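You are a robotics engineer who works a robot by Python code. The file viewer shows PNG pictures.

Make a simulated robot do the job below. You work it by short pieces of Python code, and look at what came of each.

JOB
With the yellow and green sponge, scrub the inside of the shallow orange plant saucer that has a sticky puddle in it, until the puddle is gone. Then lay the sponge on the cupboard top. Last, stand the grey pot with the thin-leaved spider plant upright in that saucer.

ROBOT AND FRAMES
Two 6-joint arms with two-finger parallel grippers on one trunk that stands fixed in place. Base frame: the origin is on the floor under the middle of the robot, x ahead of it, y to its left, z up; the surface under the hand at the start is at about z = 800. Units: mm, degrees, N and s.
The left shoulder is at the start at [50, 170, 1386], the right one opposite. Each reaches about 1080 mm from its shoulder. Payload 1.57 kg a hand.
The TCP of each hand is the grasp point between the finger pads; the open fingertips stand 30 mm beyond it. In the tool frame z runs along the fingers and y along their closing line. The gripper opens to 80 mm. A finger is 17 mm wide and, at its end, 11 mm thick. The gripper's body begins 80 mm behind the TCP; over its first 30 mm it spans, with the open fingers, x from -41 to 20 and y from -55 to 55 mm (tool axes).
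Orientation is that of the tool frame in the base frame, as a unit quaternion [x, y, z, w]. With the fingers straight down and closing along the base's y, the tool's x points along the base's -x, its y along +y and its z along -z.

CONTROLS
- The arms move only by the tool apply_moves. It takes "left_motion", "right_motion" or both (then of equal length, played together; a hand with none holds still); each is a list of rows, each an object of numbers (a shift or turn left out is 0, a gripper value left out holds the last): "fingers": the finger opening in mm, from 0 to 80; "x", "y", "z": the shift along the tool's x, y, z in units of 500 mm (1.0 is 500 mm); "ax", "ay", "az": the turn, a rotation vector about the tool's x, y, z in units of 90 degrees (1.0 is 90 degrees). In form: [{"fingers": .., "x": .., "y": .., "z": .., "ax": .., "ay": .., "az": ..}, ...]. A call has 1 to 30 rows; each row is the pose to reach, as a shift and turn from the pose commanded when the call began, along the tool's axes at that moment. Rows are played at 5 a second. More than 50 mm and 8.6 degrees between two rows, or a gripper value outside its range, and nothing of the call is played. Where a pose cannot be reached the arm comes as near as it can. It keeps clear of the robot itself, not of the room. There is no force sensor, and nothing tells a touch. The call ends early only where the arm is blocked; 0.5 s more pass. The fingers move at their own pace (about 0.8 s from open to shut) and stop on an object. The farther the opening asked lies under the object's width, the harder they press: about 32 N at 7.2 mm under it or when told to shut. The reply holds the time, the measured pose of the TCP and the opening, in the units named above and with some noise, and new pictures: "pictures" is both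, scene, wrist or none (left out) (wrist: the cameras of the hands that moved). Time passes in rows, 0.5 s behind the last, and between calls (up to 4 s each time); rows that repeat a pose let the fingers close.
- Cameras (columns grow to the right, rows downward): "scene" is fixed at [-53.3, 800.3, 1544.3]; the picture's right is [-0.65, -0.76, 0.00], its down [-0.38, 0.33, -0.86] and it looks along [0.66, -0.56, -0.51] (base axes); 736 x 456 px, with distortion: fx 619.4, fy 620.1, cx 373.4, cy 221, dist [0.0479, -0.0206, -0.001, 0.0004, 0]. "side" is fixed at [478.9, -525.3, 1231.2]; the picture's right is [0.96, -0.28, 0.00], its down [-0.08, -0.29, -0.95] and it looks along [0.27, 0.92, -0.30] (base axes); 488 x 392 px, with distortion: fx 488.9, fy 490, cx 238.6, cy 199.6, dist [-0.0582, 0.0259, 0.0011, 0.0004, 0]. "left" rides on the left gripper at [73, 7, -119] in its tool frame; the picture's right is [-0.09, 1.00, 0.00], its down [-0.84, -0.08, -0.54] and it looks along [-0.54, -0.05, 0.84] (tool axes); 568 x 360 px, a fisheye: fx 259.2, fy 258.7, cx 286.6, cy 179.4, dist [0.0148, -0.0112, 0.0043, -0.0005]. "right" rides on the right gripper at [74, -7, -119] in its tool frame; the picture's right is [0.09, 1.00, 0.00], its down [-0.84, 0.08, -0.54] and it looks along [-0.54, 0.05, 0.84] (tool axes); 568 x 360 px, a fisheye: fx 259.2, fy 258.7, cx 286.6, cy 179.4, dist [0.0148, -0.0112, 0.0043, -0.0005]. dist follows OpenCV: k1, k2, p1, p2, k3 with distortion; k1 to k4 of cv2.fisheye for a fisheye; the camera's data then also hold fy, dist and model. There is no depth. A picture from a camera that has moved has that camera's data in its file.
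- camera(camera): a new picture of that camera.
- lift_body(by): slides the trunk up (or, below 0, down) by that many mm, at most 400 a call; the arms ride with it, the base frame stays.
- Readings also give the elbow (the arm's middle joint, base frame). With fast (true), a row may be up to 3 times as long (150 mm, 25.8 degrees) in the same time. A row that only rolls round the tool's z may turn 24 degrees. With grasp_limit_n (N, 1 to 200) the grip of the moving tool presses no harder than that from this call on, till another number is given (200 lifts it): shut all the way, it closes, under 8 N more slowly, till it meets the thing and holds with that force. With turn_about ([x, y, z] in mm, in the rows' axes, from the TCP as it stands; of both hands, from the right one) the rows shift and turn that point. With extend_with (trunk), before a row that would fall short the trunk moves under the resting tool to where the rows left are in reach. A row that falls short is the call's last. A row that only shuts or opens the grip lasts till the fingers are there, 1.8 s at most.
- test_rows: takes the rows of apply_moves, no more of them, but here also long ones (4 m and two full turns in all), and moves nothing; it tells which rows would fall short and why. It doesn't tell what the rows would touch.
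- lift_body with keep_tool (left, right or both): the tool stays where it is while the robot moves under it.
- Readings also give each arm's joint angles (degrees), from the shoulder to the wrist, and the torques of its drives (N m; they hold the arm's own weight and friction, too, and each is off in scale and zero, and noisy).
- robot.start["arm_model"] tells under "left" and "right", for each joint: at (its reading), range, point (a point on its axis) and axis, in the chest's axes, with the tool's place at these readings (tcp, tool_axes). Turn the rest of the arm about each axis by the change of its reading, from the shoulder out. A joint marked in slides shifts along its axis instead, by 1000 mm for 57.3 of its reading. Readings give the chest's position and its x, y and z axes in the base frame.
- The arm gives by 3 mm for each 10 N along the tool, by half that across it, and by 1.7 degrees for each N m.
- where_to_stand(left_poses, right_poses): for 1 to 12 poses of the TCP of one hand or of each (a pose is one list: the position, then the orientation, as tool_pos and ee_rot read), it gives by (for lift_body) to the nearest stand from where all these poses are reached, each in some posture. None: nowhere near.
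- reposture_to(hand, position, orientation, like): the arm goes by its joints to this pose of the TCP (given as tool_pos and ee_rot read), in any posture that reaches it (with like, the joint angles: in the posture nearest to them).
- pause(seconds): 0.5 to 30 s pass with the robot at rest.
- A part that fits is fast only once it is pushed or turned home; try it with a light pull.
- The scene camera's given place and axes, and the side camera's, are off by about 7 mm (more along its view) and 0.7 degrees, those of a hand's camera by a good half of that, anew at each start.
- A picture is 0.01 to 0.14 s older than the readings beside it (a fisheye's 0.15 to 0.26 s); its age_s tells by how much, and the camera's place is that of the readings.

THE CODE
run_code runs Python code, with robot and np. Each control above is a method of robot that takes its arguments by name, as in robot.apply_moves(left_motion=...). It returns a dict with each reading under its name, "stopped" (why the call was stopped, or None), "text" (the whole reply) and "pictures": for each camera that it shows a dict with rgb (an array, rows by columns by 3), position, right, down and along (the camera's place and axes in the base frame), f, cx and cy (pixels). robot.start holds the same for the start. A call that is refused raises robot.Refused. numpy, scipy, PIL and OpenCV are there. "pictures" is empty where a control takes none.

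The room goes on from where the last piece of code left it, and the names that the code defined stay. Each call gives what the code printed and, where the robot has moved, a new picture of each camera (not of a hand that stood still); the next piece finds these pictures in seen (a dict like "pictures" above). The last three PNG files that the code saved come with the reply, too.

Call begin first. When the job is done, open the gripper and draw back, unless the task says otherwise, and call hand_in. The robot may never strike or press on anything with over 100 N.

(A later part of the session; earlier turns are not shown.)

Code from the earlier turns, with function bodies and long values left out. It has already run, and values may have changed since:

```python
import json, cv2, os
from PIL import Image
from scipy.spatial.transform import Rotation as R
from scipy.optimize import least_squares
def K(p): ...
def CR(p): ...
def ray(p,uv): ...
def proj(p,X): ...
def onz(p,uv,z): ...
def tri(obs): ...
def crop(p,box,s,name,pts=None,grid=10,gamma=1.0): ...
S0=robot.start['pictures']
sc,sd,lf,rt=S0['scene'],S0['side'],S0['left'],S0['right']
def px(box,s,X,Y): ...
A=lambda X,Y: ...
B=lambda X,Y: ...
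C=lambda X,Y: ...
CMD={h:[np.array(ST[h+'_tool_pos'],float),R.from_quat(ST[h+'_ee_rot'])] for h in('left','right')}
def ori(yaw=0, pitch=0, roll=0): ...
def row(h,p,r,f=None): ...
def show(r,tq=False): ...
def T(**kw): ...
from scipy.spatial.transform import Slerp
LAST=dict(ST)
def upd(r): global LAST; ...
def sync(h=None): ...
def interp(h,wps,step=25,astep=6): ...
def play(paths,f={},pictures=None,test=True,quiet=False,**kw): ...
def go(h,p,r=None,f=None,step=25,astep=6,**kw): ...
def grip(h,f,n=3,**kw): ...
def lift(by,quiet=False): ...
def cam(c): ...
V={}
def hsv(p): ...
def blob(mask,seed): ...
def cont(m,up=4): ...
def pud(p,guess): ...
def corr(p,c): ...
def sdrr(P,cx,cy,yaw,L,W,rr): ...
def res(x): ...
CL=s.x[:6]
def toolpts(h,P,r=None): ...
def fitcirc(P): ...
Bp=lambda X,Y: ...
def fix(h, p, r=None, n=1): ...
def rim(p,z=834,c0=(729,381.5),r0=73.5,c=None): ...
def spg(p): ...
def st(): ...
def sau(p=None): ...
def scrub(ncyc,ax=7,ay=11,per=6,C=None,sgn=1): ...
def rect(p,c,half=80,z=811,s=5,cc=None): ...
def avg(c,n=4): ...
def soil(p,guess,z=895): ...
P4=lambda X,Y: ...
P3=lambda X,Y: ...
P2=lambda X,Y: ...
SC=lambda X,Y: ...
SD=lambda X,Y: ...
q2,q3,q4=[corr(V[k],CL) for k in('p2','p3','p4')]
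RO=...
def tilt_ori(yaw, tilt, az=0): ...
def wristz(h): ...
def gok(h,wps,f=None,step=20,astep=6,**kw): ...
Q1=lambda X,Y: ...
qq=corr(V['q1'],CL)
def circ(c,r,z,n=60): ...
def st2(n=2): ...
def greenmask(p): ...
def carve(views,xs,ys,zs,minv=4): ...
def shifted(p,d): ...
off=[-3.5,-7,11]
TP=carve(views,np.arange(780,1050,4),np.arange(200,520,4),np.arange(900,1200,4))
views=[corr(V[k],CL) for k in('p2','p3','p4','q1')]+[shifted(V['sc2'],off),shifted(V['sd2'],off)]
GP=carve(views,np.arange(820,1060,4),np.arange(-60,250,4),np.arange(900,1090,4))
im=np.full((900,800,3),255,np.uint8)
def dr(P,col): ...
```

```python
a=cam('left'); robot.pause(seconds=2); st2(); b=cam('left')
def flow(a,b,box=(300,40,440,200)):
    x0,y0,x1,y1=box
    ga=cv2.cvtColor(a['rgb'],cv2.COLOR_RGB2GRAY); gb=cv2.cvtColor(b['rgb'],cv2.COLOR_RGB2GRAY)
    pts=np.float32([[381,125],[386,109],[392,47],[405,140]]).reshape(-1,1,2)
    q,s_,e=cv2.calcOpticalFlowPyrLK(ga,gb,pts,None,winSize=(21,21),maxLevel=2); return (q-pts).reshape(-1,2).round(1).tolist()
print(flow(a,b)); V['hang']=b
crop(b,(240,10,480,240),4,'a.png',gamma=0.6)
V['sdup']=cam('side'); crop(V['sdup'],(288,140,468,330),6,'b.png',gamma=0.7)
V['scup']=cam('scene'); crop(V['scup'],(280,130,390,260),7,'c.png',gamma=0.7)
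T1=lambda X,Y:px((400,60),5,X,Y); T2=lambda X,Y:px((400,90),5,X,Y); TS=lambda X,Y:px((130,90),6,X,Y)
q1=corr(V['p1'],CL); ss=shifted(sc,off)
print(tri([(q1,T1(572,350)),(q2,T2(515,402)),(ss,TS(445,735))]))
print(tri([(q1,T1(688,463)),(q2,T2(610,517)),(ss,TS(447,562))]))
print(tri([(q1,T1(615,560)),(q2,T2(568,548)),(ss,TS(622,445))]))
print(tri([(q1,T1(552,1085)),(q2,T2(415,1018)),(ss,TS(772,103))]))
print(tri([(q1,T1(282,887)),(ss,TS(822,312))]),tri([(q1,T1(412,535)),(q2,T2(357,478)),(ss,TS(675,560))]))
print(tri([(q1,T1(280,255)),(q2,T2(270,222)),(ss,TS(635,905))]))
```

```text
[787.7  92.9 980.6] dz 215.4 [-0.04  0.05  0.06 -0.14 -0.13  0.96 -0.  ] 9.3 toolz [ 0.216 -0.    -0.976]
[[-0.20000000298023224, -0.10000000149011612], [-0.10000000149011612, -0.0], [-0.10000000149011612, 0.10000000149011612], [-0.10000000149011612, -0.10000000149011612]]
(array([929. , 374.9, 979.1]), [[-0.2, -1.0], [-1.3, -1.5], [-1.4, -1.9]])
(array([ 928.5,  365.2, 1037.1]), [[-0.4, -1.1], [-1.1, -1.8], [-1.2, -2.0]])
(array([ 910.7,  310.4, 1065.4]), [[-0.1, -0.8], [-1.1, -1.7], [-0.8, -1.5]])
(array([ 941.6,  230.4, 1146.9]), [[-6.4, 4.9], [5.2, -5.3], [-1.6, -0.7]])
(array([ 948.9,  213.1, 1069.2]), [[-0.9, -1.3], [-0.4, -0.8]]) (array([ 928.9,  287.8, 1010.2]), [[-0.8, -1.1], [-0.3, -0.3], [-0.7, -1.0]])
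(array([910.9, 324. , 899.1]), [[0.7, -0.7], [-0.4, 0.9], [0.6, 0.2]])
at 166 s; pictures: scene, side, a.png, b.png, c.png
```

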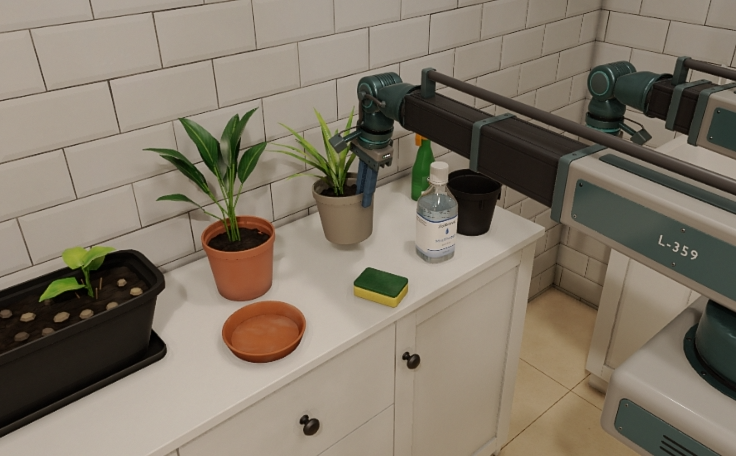

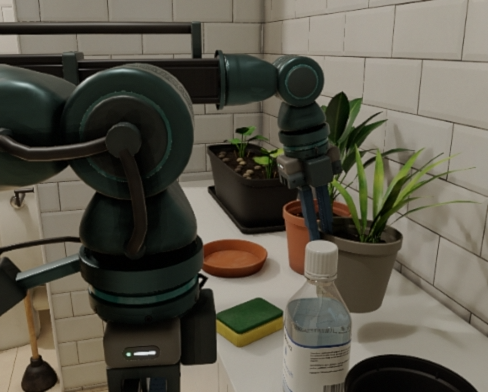

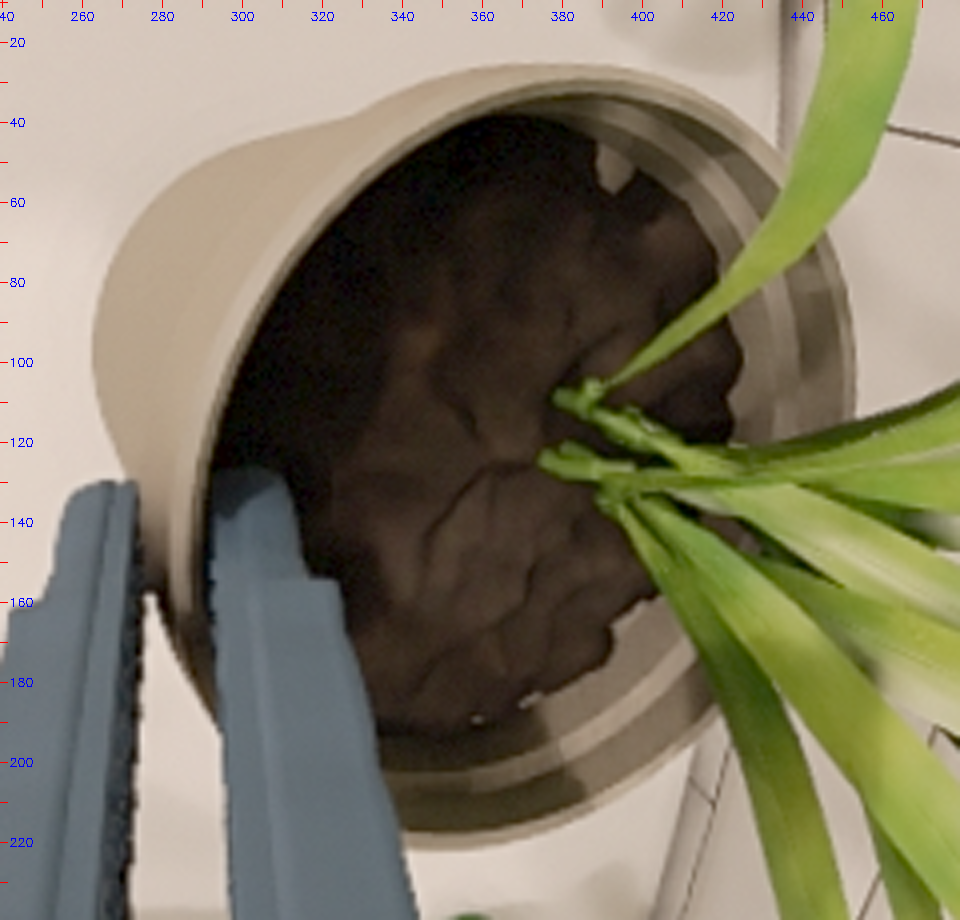

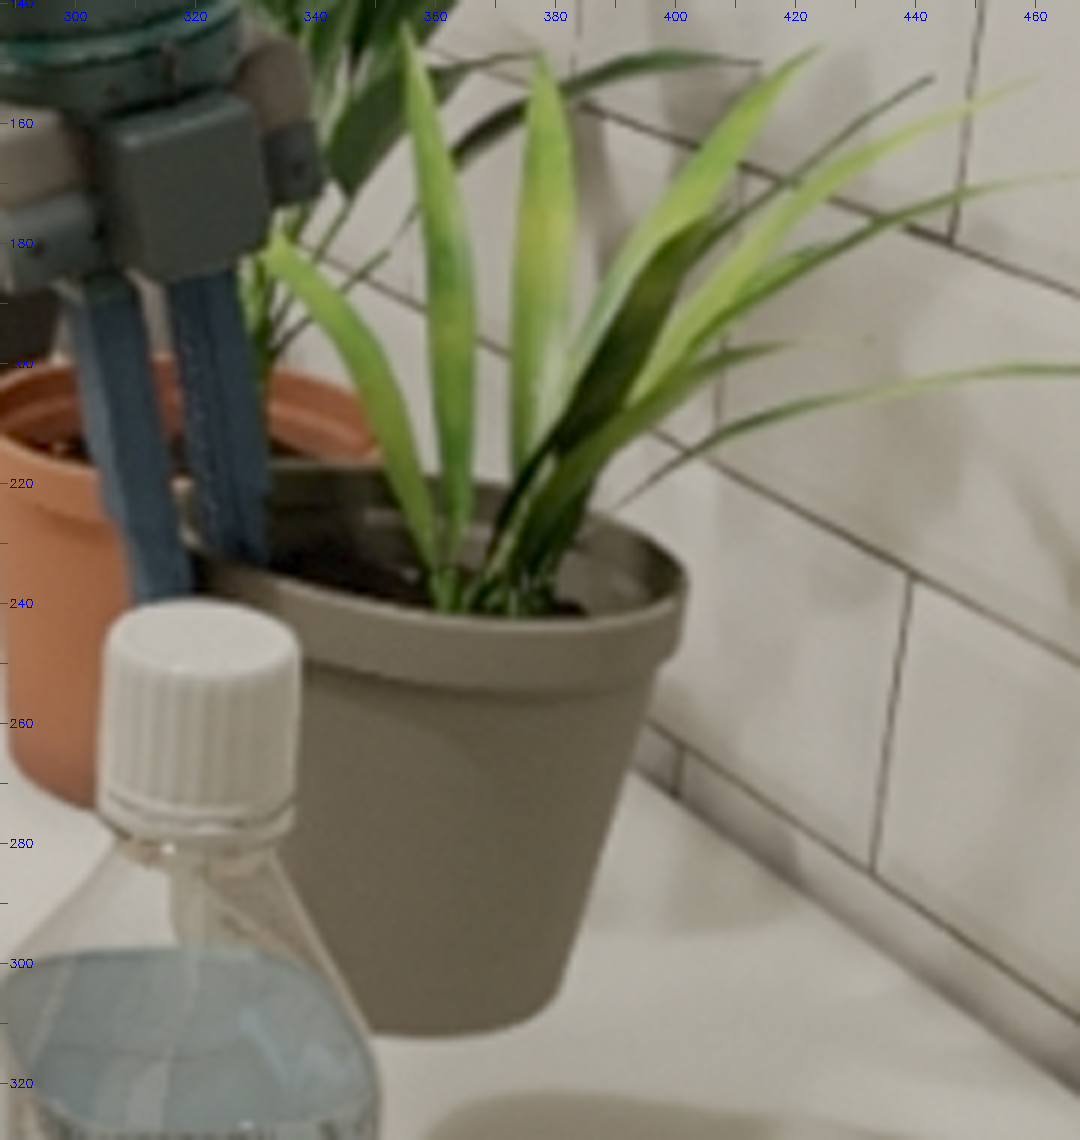

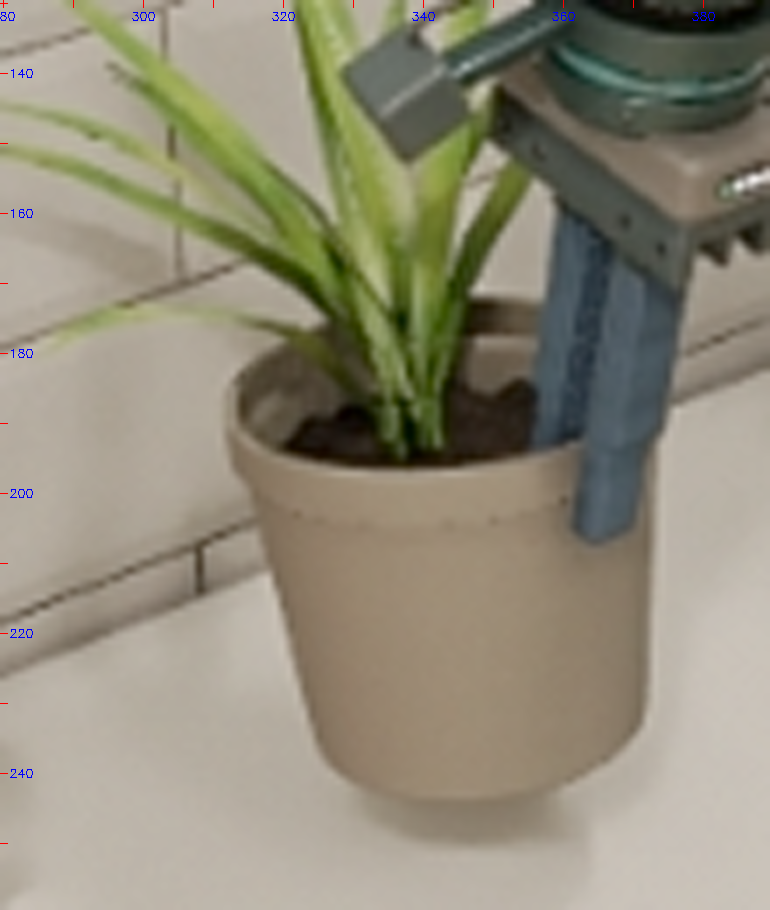

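```python
def potfit(obs,x0,free=False,H=113,rb=49.):
    def f(x):
        n=np.array([np.sin(np.radians(x[3])),np.sin(np.radians(x[4])),0]); n[2]=np.sqrt(1-n@n)
        h,r_b=(x[5],x[6]) if free else (H,rb)
        o=[]
        for p,kind,uv,w in obs:
            c,r={'ro':(x[:3],66),'ri':(x[:3],62.3),'b':(x[:3]-h*n,r_b)}[kind]
            d=ray(p,uv); t=((c-p['position'])@n)/(d@n); P=p['position']+d*t[:,None]
            o.append(w*(np.linalg.norm(P-c,axis=1)-r))
        return np.concatenate(o)
    s=least_squares(f,np.r_[x0,H,rb] if free else x0,loss='soft_l1'); x=s.x
    n=np.array([np.sin(np.radians(x[3])),np.sin(np.radians(x[4])),0]); n[2]=np.sqrt(1-n@n)
    print('fit',x.round(1),'rms',np.sqrt(np.mean(s.fun**2)).round(2),'foot',(x[:3]-(x[5] if free else H)*n).round(1)); return x,n
Hh=lambda L:[px((240,10),4,*a) for a in L]; Sc=lambda L:[px((280,130),7,*a) for a in L]; Sd=lambda L:[px((288,140),6,*a) for a in L]
qh=corr(V['hang'],CL); ss=shifted(sc,[-5,-7,12]); sds=shifted(sd,[-5,-7,12])
# standing pot as a check
potfit([(qq,'ro',RO['q1'][4:9],1),(q4,'ro',RO['p4'],1),(qq,'ri',[Q1(592,330),Q1(610,235),Q1(660,150),Q1(760,75),Q1(870,58)],1),(qq,'b',[Q1(577,215),Q1(610,140),Q1(660,100)],1),(q2,'b',[P2(470,128),P2(540,113),P2(600,122)],1),
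  (ss,'b',[SC(420,833),SC(350,818),SC(500,814)],.7),(sds,'b',[SD(320,1000),SD(240,988),SD(400,985)],.7),(ss,'ro',[SC(262,560),SC(566,553),SC(450,487)],.7),(sds,'ro',[SD(105,590),SD(535,625),SD(240,522)],.7)],[896,93,917,0,0],free=True)
ob=[(qh,'ro',Hh([(856,370),(845,270),(760,140),(690,88),(700,742),(600,803),(450,850)]),1),(qh,'ri',Hh([(198,520),(215,420),(262,310),(350,185),(470,110),(580,95),(680,112)]),1),(qh,'b',Hh([(92,350),(105,265),(150,195),(220,150),(105,430)]),1)]
potfit(ob,[853,93,970,6,0])
ob+=[(ss,'b',Sc([(455,800),(370,785),(560,780),(630,742)]),.7),(sds,'b',Sd([(430,1038),(520,1025),(375,1033)]),.7),(ss,'ro',Sc([(226,415),(270,352),(480,298)]),.7),(sds,'ro',Sd([(688,585),(330,458),(620,515)]),.7)]
xp,npot=potfit(ob,[853,93,970,6,0])
```

```text
fit [8.971e+02 9.300e+01 9.181e+02 1.000e-01 6.000e-01 1.153e+02 5.080e+01] rms 1.29 foot [897.   91.8 802.9]
fit [8.492e+02 9.560e+01 9.768e+02 5.500e+00 2.000e-01] rms 0.97 foot [838.4  95.2 864.3]
fit [8.501e+02 9.510e+01 9.738e+02 5.400e+00 1.000e-01] rms 2.55 foot [839.5  94.9 861.3]
at 166 s; pictures: none, as the robot has not moved
```

```python
def smooth(h,p,r,n,f=None,**kw):
    p0,r0=CMD[h]; wz=wristz(h); sl=Slerp([0,1],R.concatenate([r0,r if r is not None else r0])); path=[]
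    for i in range(1,n+1):
        u=(1-np.cos(np.pi*i/n))/2; rr=sl(min(u,1)); xy=p0[:2]+(np.array(p[:2])-p0[:2])*u
        path.append((np.r_[xy,wz+220*rr.apply([0,0,1])[2]],rr))
    return play({h:path},f={h:f},**kw)
smooth('left',[668,175],tilt_ori(-90,15),20,quiet=True); st2(); print(flow(V['hang'],cam('left')))
smooth('left',[656,379],tilt_ori(-90,18),26,quiet=True); st2(); 
V['over']=cam('left'); print(flow(V['hang'],V['over']))
crop(V['over'],(200,0,480,240),4,'a.png',gamma=0.6)
V['sdo']=cam('side'); crop(V['sdo'],(180,110,360,290),6,'b.png',gamma=0.7)
V['sco']=cam('scene'); crop(V['sco'],(190,220,330,380),7,'c.png',gamma=0.7)
```

```text
[667.6 172.6 981.9] dz 214.1 [-0.14  0.04 -0.36 -0.24 -0.02  1.07 -0.02] 10.3 toolz [ 0.259  0.005 -0.966]
[[-6.599999904632568, -2.4000000953674316], [-6.5, -2.0999999046325684], [-9.100000381469727, -0.6000000238418579], [-6.099999904632568, -3.5]]
[656.  377.  984.8] dz 212.5 [-0.06  0.04 -0.1  -0.09  0.44  1.13 -0.01] 10.3 toolz [ 0.306 -0.001 -0.952]
[[-6.5, -2.5999999046325684], [-6.300000190734863, -2.299999952316284], [-8.600000381469727, -0.699999988079071], [12.199999809265137, 2.5999999046325684]]
at 178 s; pictures: scene, left, side, a.png, b.png, c.png
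```

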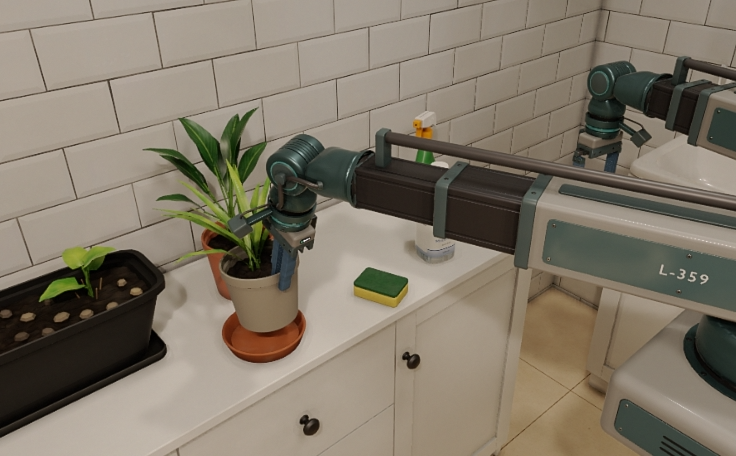

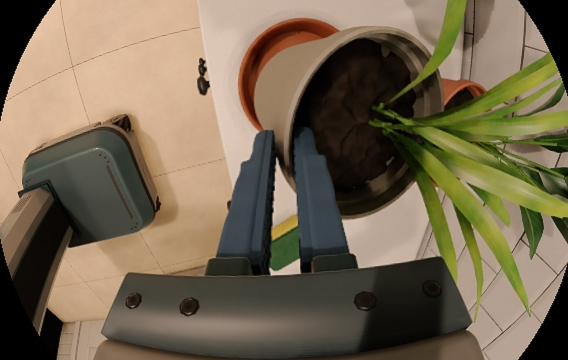

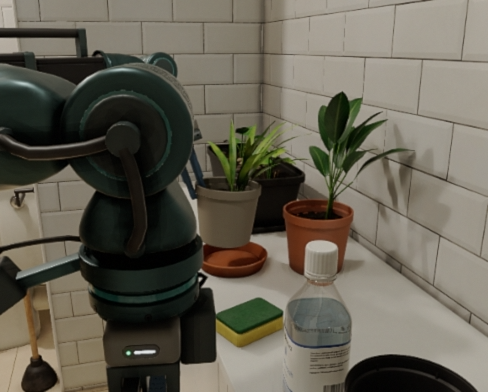

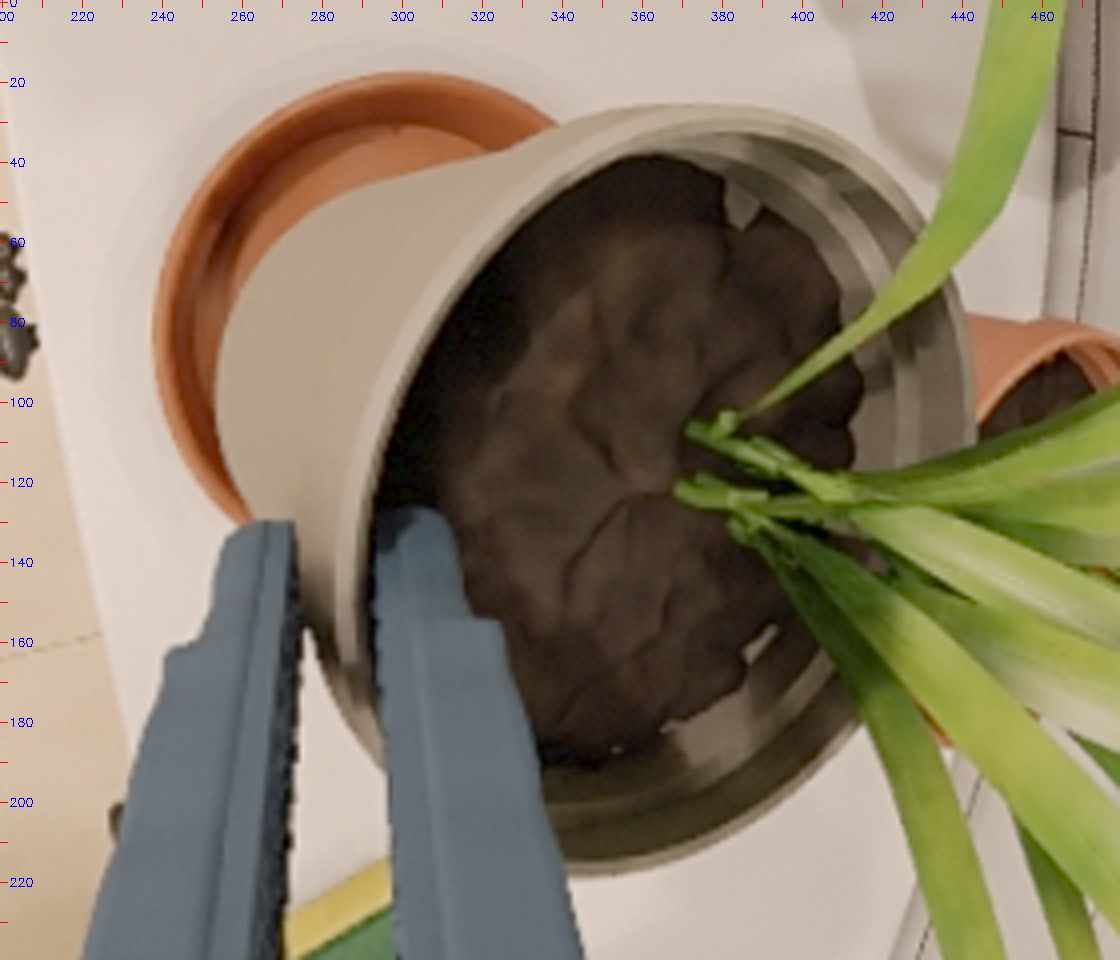

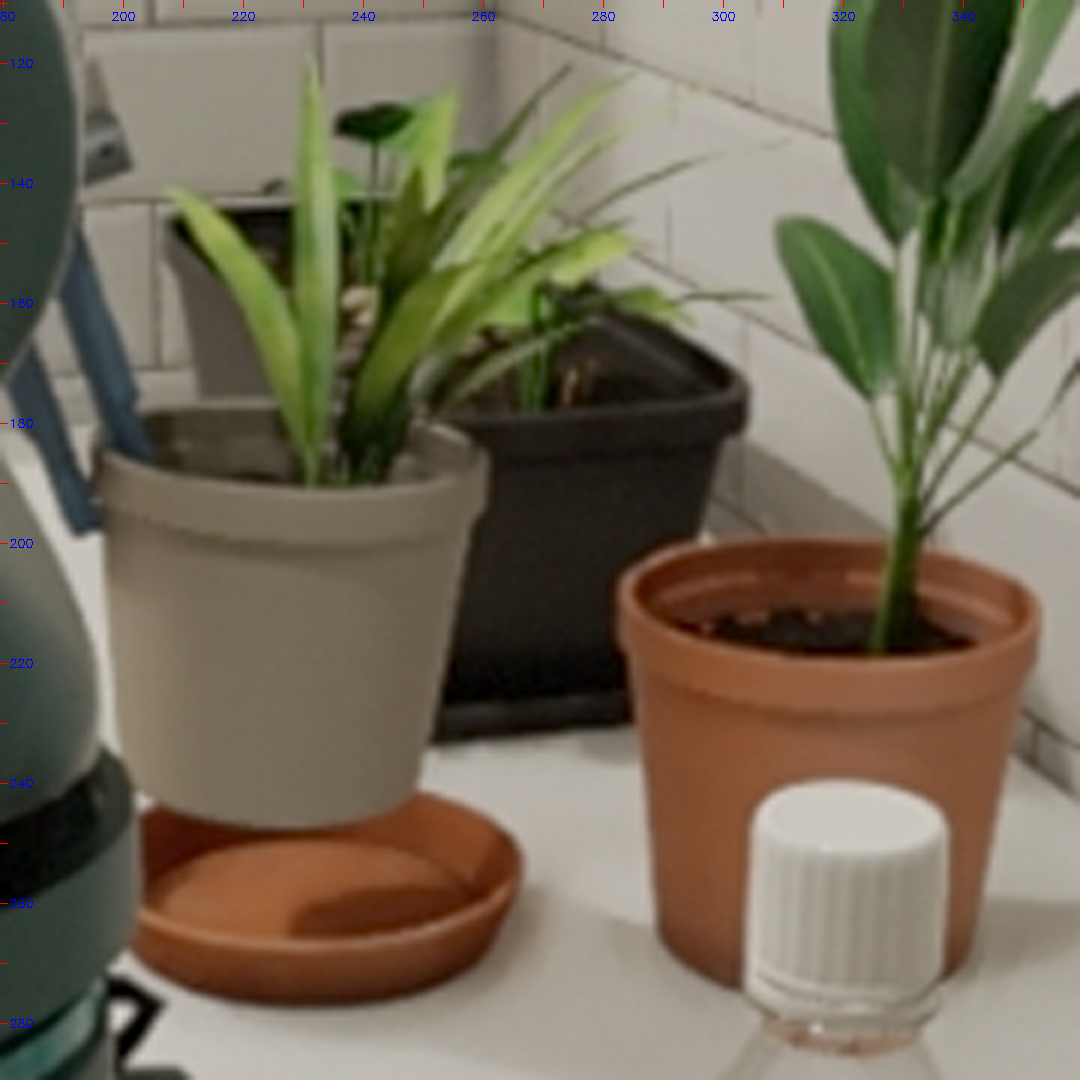

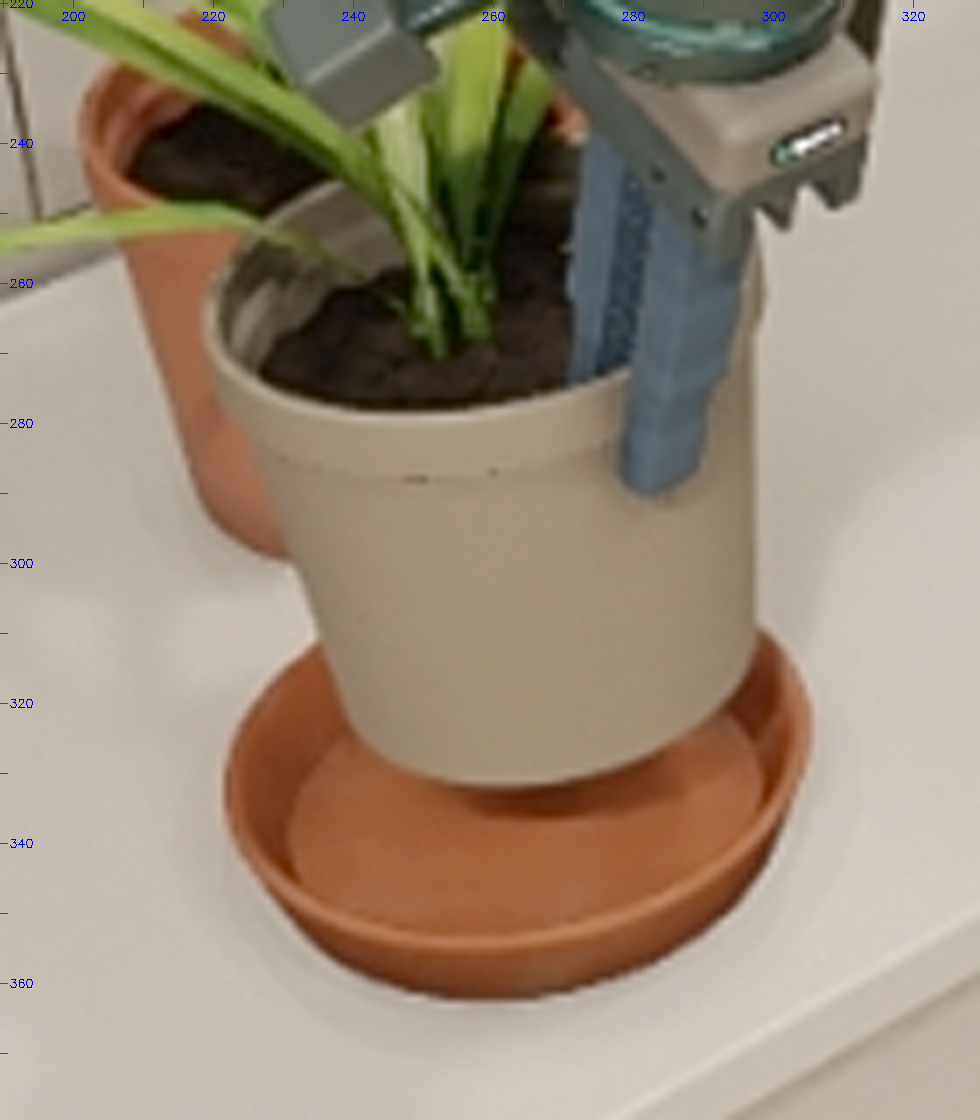

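```python
Hh=lambda L:[px((200,0),4,*a) for a in L]; Sc=lambda L:[px((190,220),7,*a) for a in L]; Sd=lambda L:[px((180,110),6,*a) for a in L]
qh=corr(V['over'],CL)
ob=[(qh,'ro',Hh([(976,410),(965,315),(905,200),(810,122),(860,728),(740,830),(600,877)]),1),(qh,'ri',Hh([(364,570),(385,450),(430,330),(520,220),(620,157),(710,137),(800,152)]),1),(qh,'b',Hh([(215,390),(228,305),(275,232),(340,195),(228,470)]),1)]
xo,no=potfit(ob,[720,380,975,5,0],H=115,rb=50.8)
print('saucer wrist',rim(V['over'],832),'scene',rim(V['sco'],836,c0=(729,381)) if False else '', rim(shifted(V['sco'],[-5,-7,12]),832), rim(shifted(S0['side'],[-5,-7,12]),832))
ob+=[(ss,'b',Sc([(510,787),(400,765),(620,768),(720,712)]),.7),(sds,'b',Sd([(290,830),(200,818),(380,818)]),.7),(ss,'ro',Sc([(203,325),(245,240),(320,185)]),.7),(sds,'ro',Sd([(490,455),(95,440),(220,398)]),.7)]
xo2,no2=potfit(ob,[720,380,975,5,0],H=115,rb=50.8)
Sfl=Sc([(287,835),(763,780),(330,765),(735,720)])
print('floor scene',onz(ss,Sfl,812).round(1))
```

```text
code36:4: RuntimeWarning: invalid value encountered in sqrt
  n=np.array([np.sin(np.radians(x[3])),np.sin(np.radians(x[4])),0]); n[2]=np.sqrt(1-n@n)
fit [721.3 379.4 981.8   4.1   1. ] rms 0.61 foot [713.  377.3 867.1]
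saucer wrist ((array([728.4, 381. ,  73.6]), np.float64(0.21)), 36) scene  ((array([722.4, 383.5,  73.2]), np.float64(0.58)), 51) ((array([726.5, 376.2,  73.6]), np.float64(0.68)), 48)
fit [7.212e+02 3.785e+02 9.807e+02 3.900e+00 3.000e-01] rms 1.42 foot [713.3 378.  866. ]
floor scene [[755.  434.  812. ]
 [693.3 329.9 812. ]
 [771.8 412.  812. ]
 [718.  321.8 812. ]]
at 178 s; pictures: none, as the robot has not moved
```

```python
smooth('left',CMD['left'][0][:2]+[12,3],None,6,quiet=True)
for i in range(5): lift(-8,True)
st2(); V['low']=cam('left'); print(flow(V['over'],V['low']))
smooth('left',CMD['left'][0][:2]+[-4,0],tilt_ori(-90,21),8,quiet=True)
st2(); V['low']=cam('left'); print(flow(V['over'],V['low']))
crop(V['low'],(200,0,480,240),4,'a.png',gamma=0.6)
V['sdo']=cam('side'); crop(V['sdo'],(180,110,360,290),6,'b.png',gamma=0.7)
V['sco']=cam('scene'); crop(V['sco'],(190,220,330,380),7,'c.png',gamma=0.7)
```

```text
[667.8 380.2 946. ] dz 210.2 [-0.15  0.08 -0.36  0.02  0.45  1.13 -0.02] 10.3 toolz [ 0.307  0.    -0.952]
[[0.0, -0.10000000149011612], [-0.10000000149011612, -0.10000000149011612], [-0.10000000149011612, 0.0], [-1.5, -1.2999999523162842]]
[663.5 380.  949.4] dz 206.8 [ 0.08  0.06 -0.32 -0.25  0.5   1.27 -0.02] 10.3 toolz [ 0.355  0.004 -0.935]
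[[0.10000000149011612, -0.20000000298023224], [-0.10000000149011612, -0.20000000298023224], [-0.20000000298023224, -0.30000001192092896], [-3.5, -1.7000000476837158]]
at 187 s; pictures: scene, right, left, side, a.png, b.png, c.png
```

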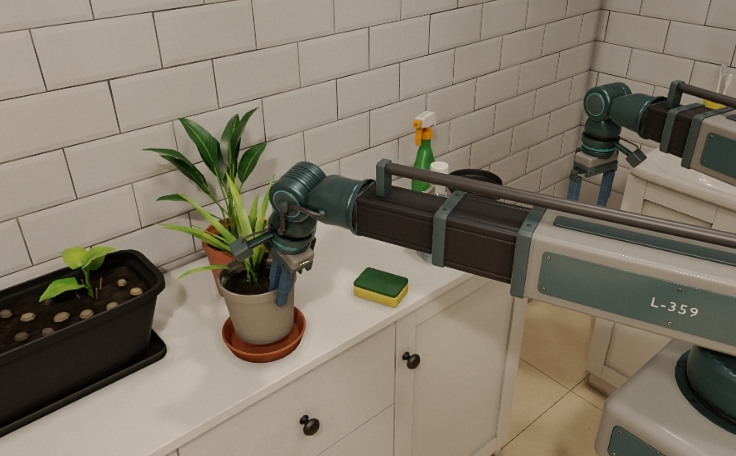

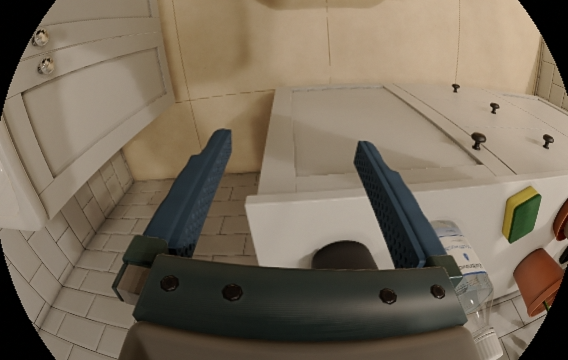

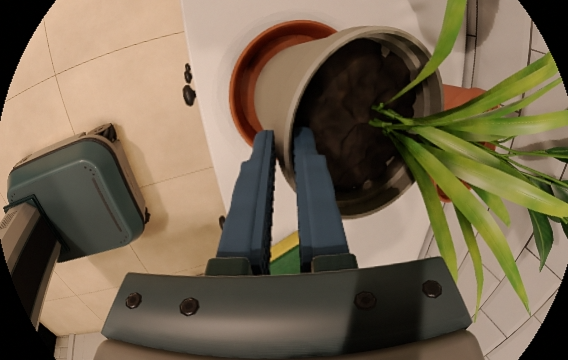

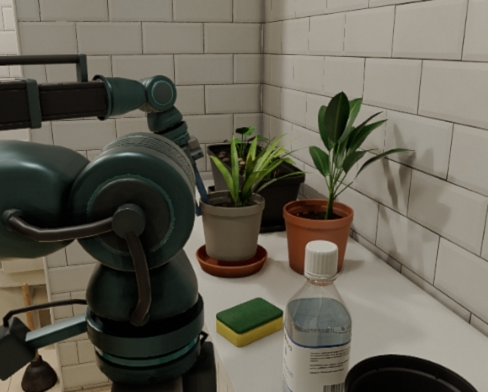

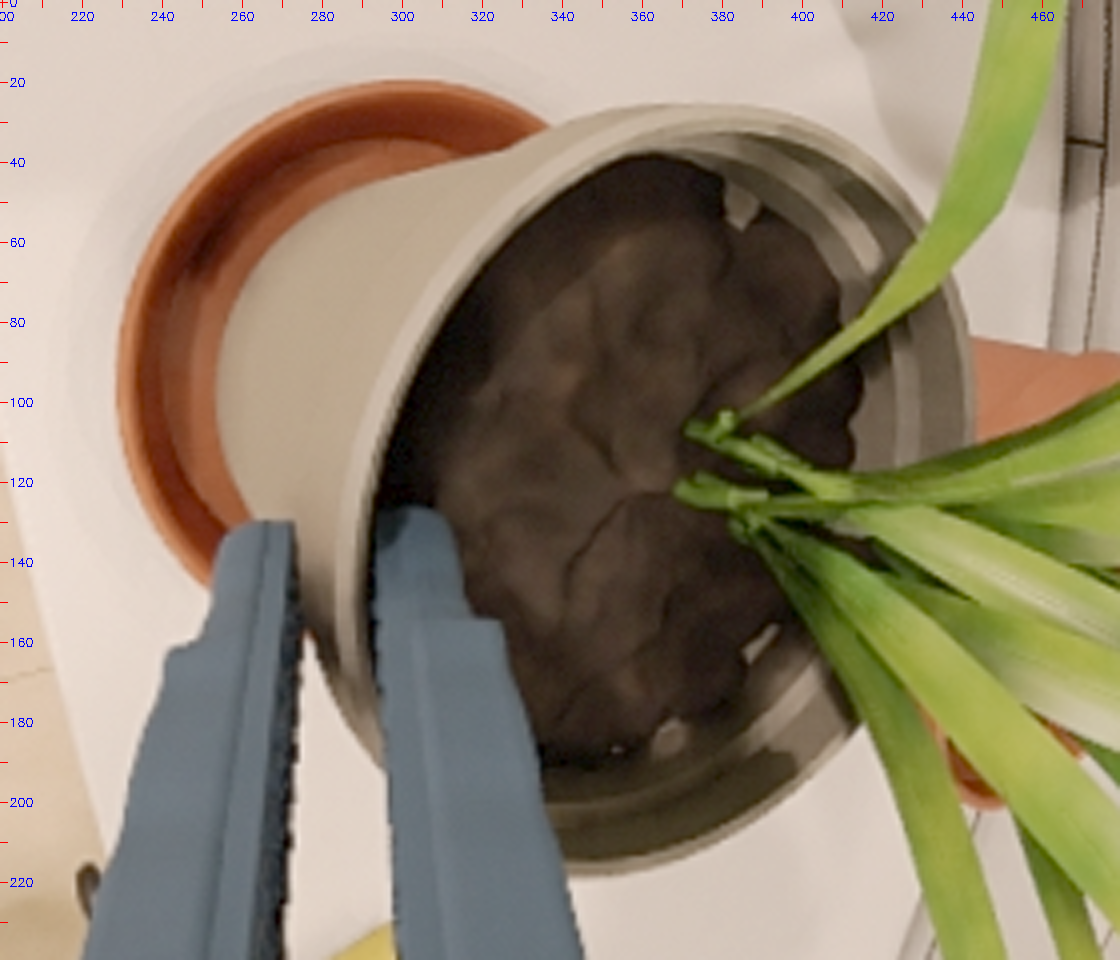

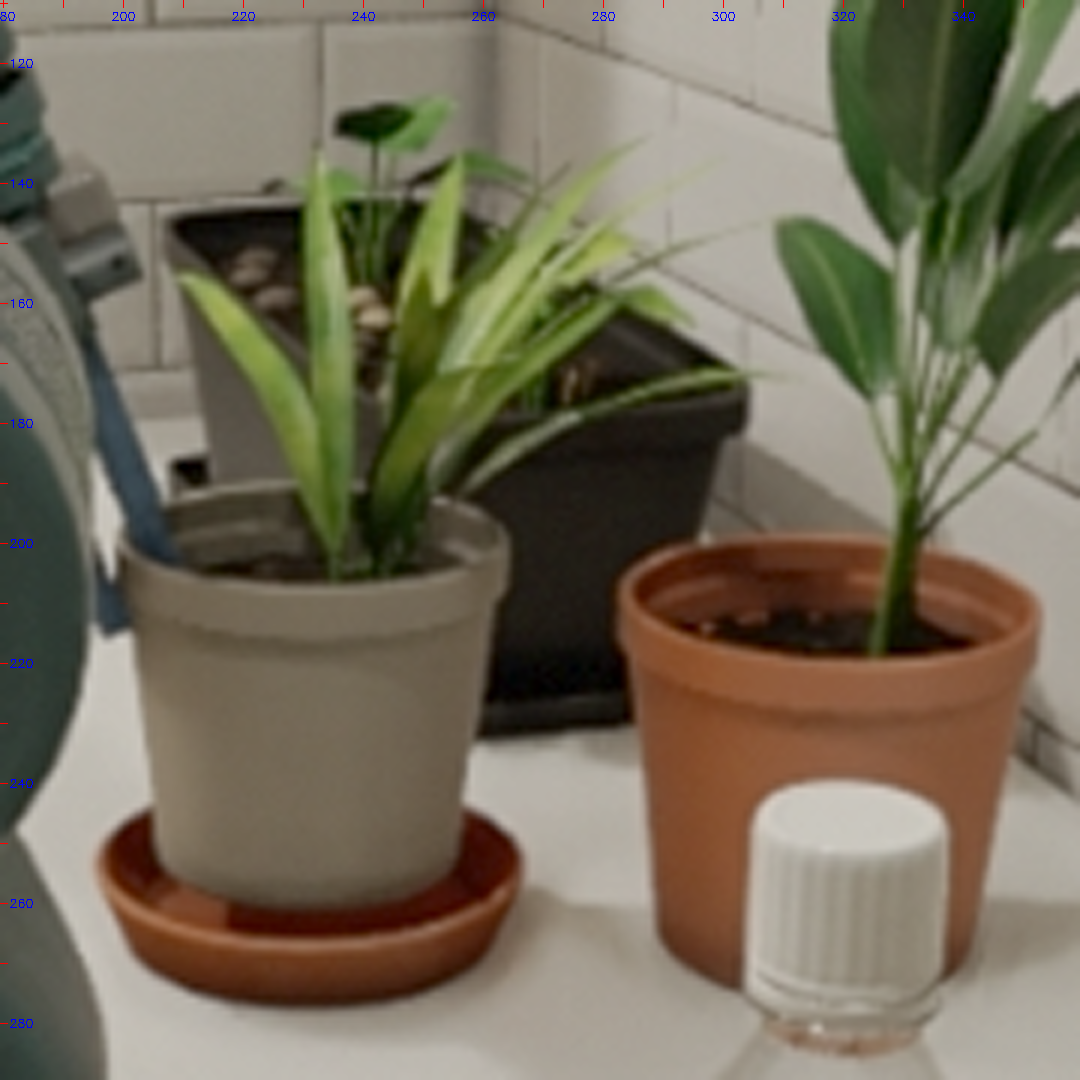

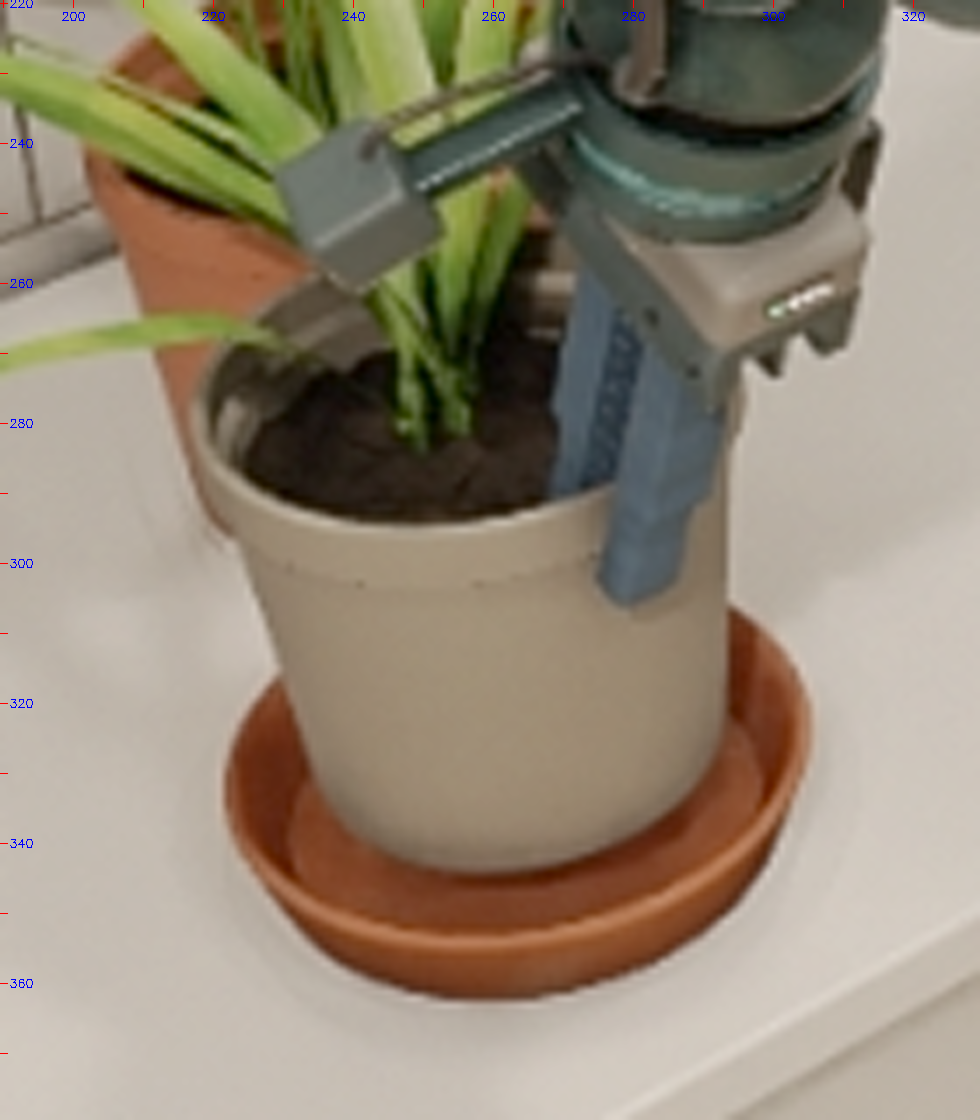

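```python
lift(-7,True); lift(-7,True); st2(1)
for i in range(8):
    lift(-2,True); st2(1)
    if LAST['left_joint torques'][5]<0.6: print('down'); break
V['dn']=cam('left'); print(flow(V['over'],V['dn']))
crop(cam('side'),(180,110,360,290),6,'b.png',gamma=0.7)
crop(cam('scene'),(190,220,330,380),7,'c.png',gamma=0.7)
```

```text
[662.2 380.1 936.3] dz 205.7 [ 0.18  0.07  0.03 -0.1   0.5   1.25 -0.02] 10.3 toolz [ 0.355  0.004 -0.935]
[662.8 380.5 934.4] dz 206.7 [ 0.34  0.07 -0.18  0.13  0.48  1.24 -0.03] 10.3 toolz [ 0.352  0.004 -0.936]
[664.  378.9 931.1] dz 208.3 [ 0.04  0.07 -0.2   0.21  0.49  1.25 -0.02] 10.3 toolz [ 0.352  0.004 -0.936]
[663.2 379.8 930. ] dz 207.5 [-0.36  0.07  0.22  0.27  0.41  1.26  0.03] 10.3 toolz [ 0.353  0.003 -0.935]
[662.1 380.  929.1] dz 206.6 [0.33 0.03 1.73 1.83 0.28 1.07 0.04] 10.2 toolz [ 0.359  0.006 -0.933]
[661.9 379.1 926.7] dz 205.4 [ 0.11  0.09  1.42  1.73 -0.04 -0.09  0.01] 10.0 toolz [ 0.363  0.005 -0.932]
down
[[2.200000047683716, -0.5], [2.0999999046325684, -0.6000000238418579], [2.5999999046325684, -1.399999976158142], [-9.300000190734863, -4.699999809265137]]
at 194 s; pictures: scene, right, left, side, b.png, c.png
```

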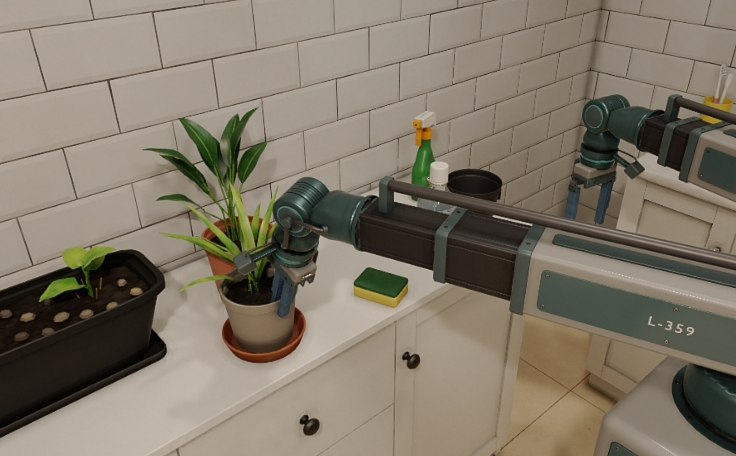

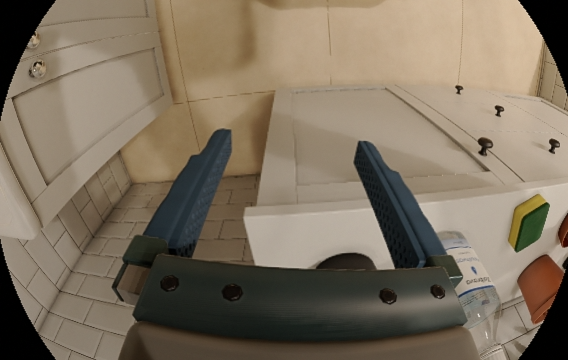

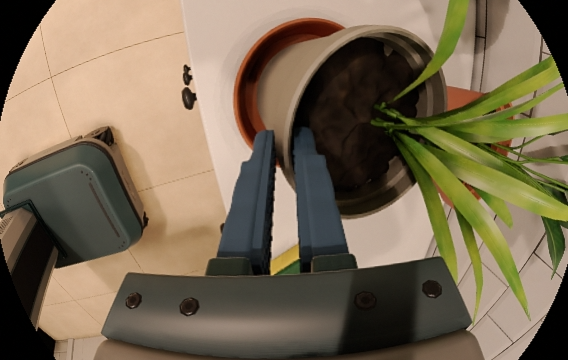

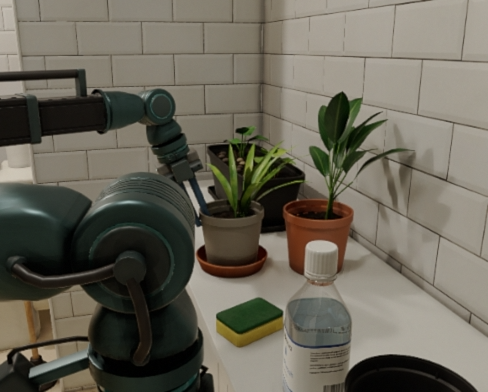

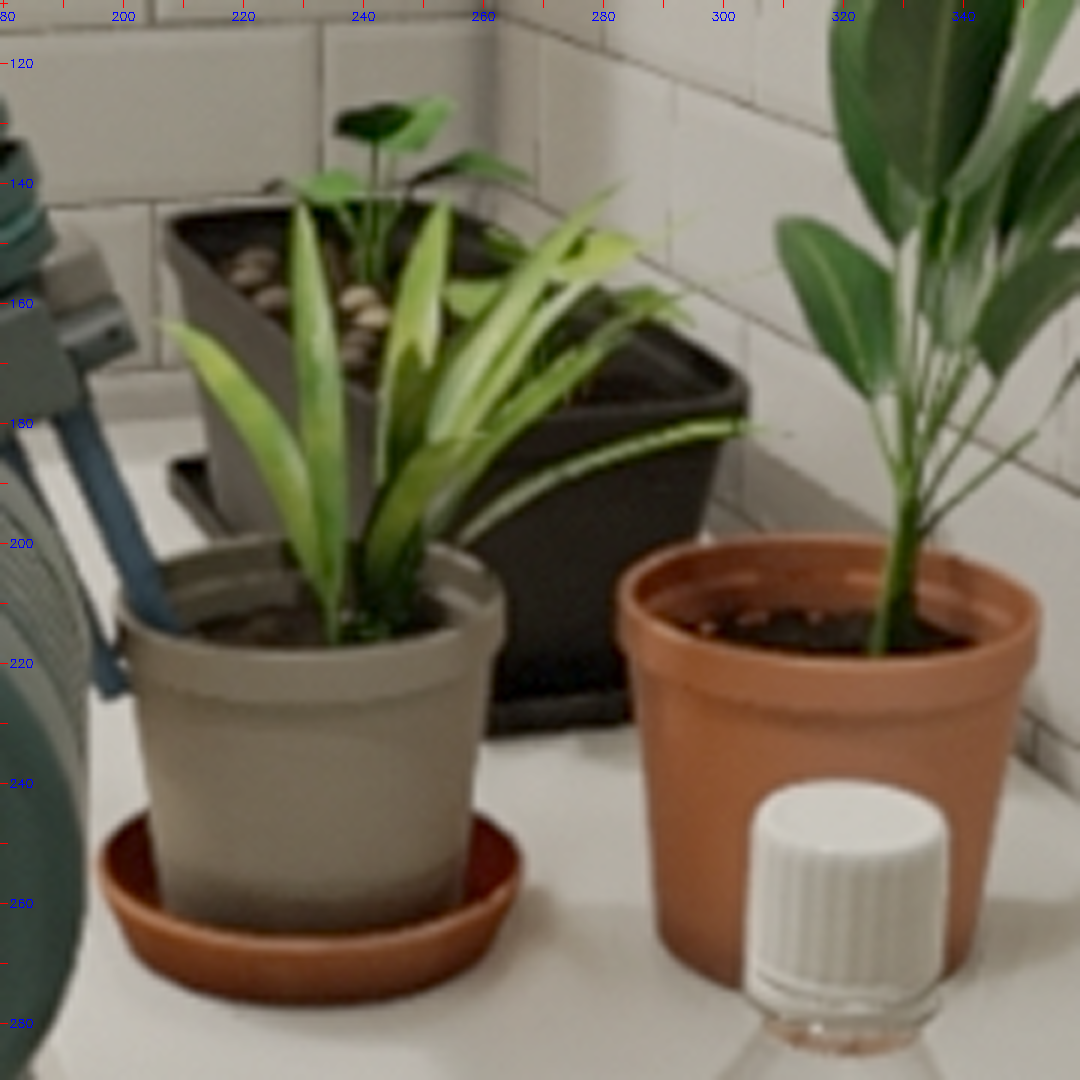

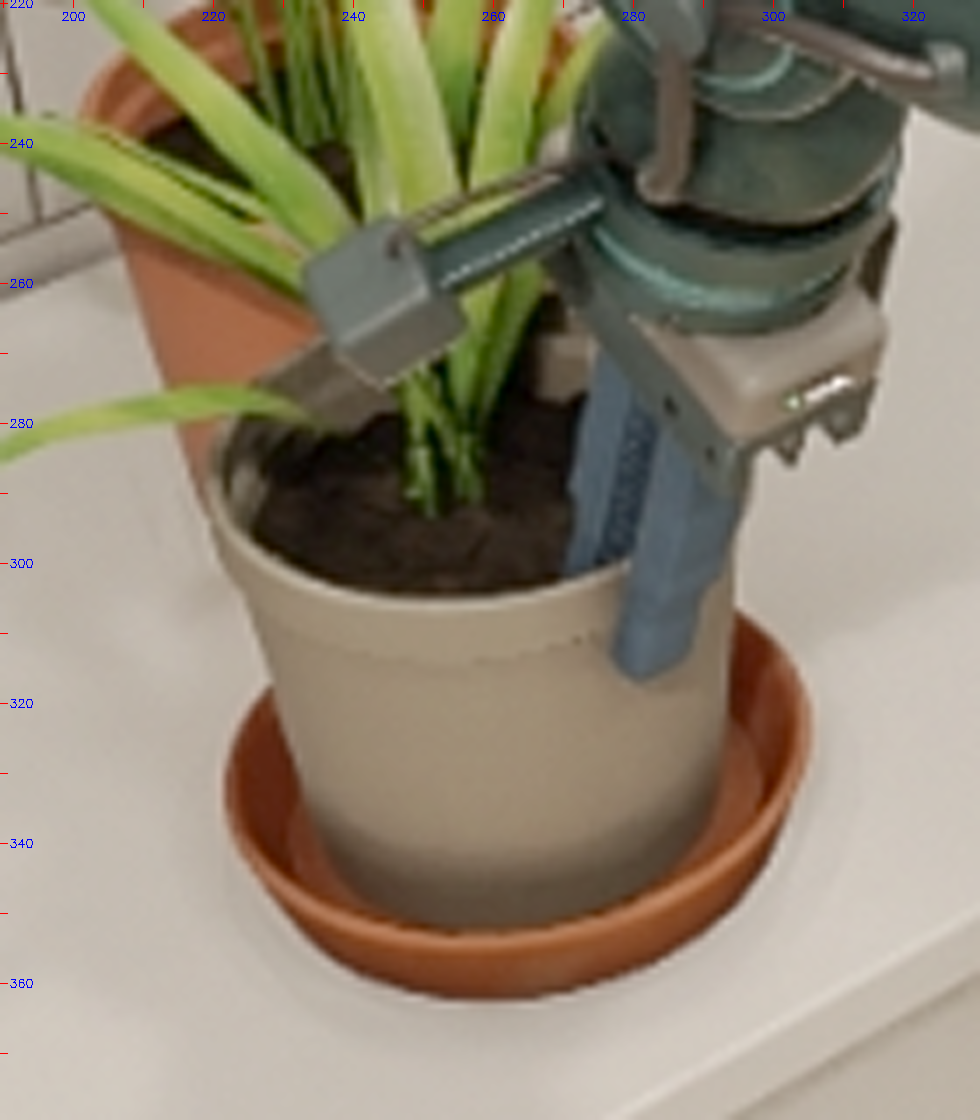

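```python
grip('left',16,n=3,quiet=True); grip('left',34,n=3,quiet=True); st2(1)
for i in range(3):
    smooth('left',CMD['left'][0][:2]+[-4,0],None,2,quiet=True); lift(12,True); st2(1)
smooth('left',CMD['left'][0][:2]+[-10,0],None,3,quiet=True); lift(25,True); st2(1)
crop(cam('scene'),(170,180,340,380),6,'c.png',gamma=0.7)
```

```text
[663.5 380.1 926.6] dz 205.0 [-0.1   0.02 -0.06 -0.14  0.13  0.34 -0.02] 34.1 toolz [ 0.353 -0.002 -0.935]
[660.5 379.2 937.3] dz 207.1 [ 0.    0.05 -0.1  -0.08  0.13  0.33 -0.01] 34.1 toolz [ 0.355 -0.001 -0.935]
[657.2 380.7 949.5] dz 206.5 [-0.1   0.05 -0.25  0.    0.12  0.33 -0.02] 34.1 toolz [ 0.355 -0.001 -0.935]
[652.4 381.9 961. ] dz 206.5 [-0.14  0.06  0.01 -0.33  0.12  0.33 -0.02] 34.1 toolz [ 0.355 -0.001 -0.935]
[643.8 379.7 986.4] dz 206.9 [ 0.08  0.05  0.12  0.25  0.13  0.33 -0.02] 34.1 toolz [ 0.355 -0.001 -0.935]
at 206 s; pictures: scene, right, left, side, c.png
```

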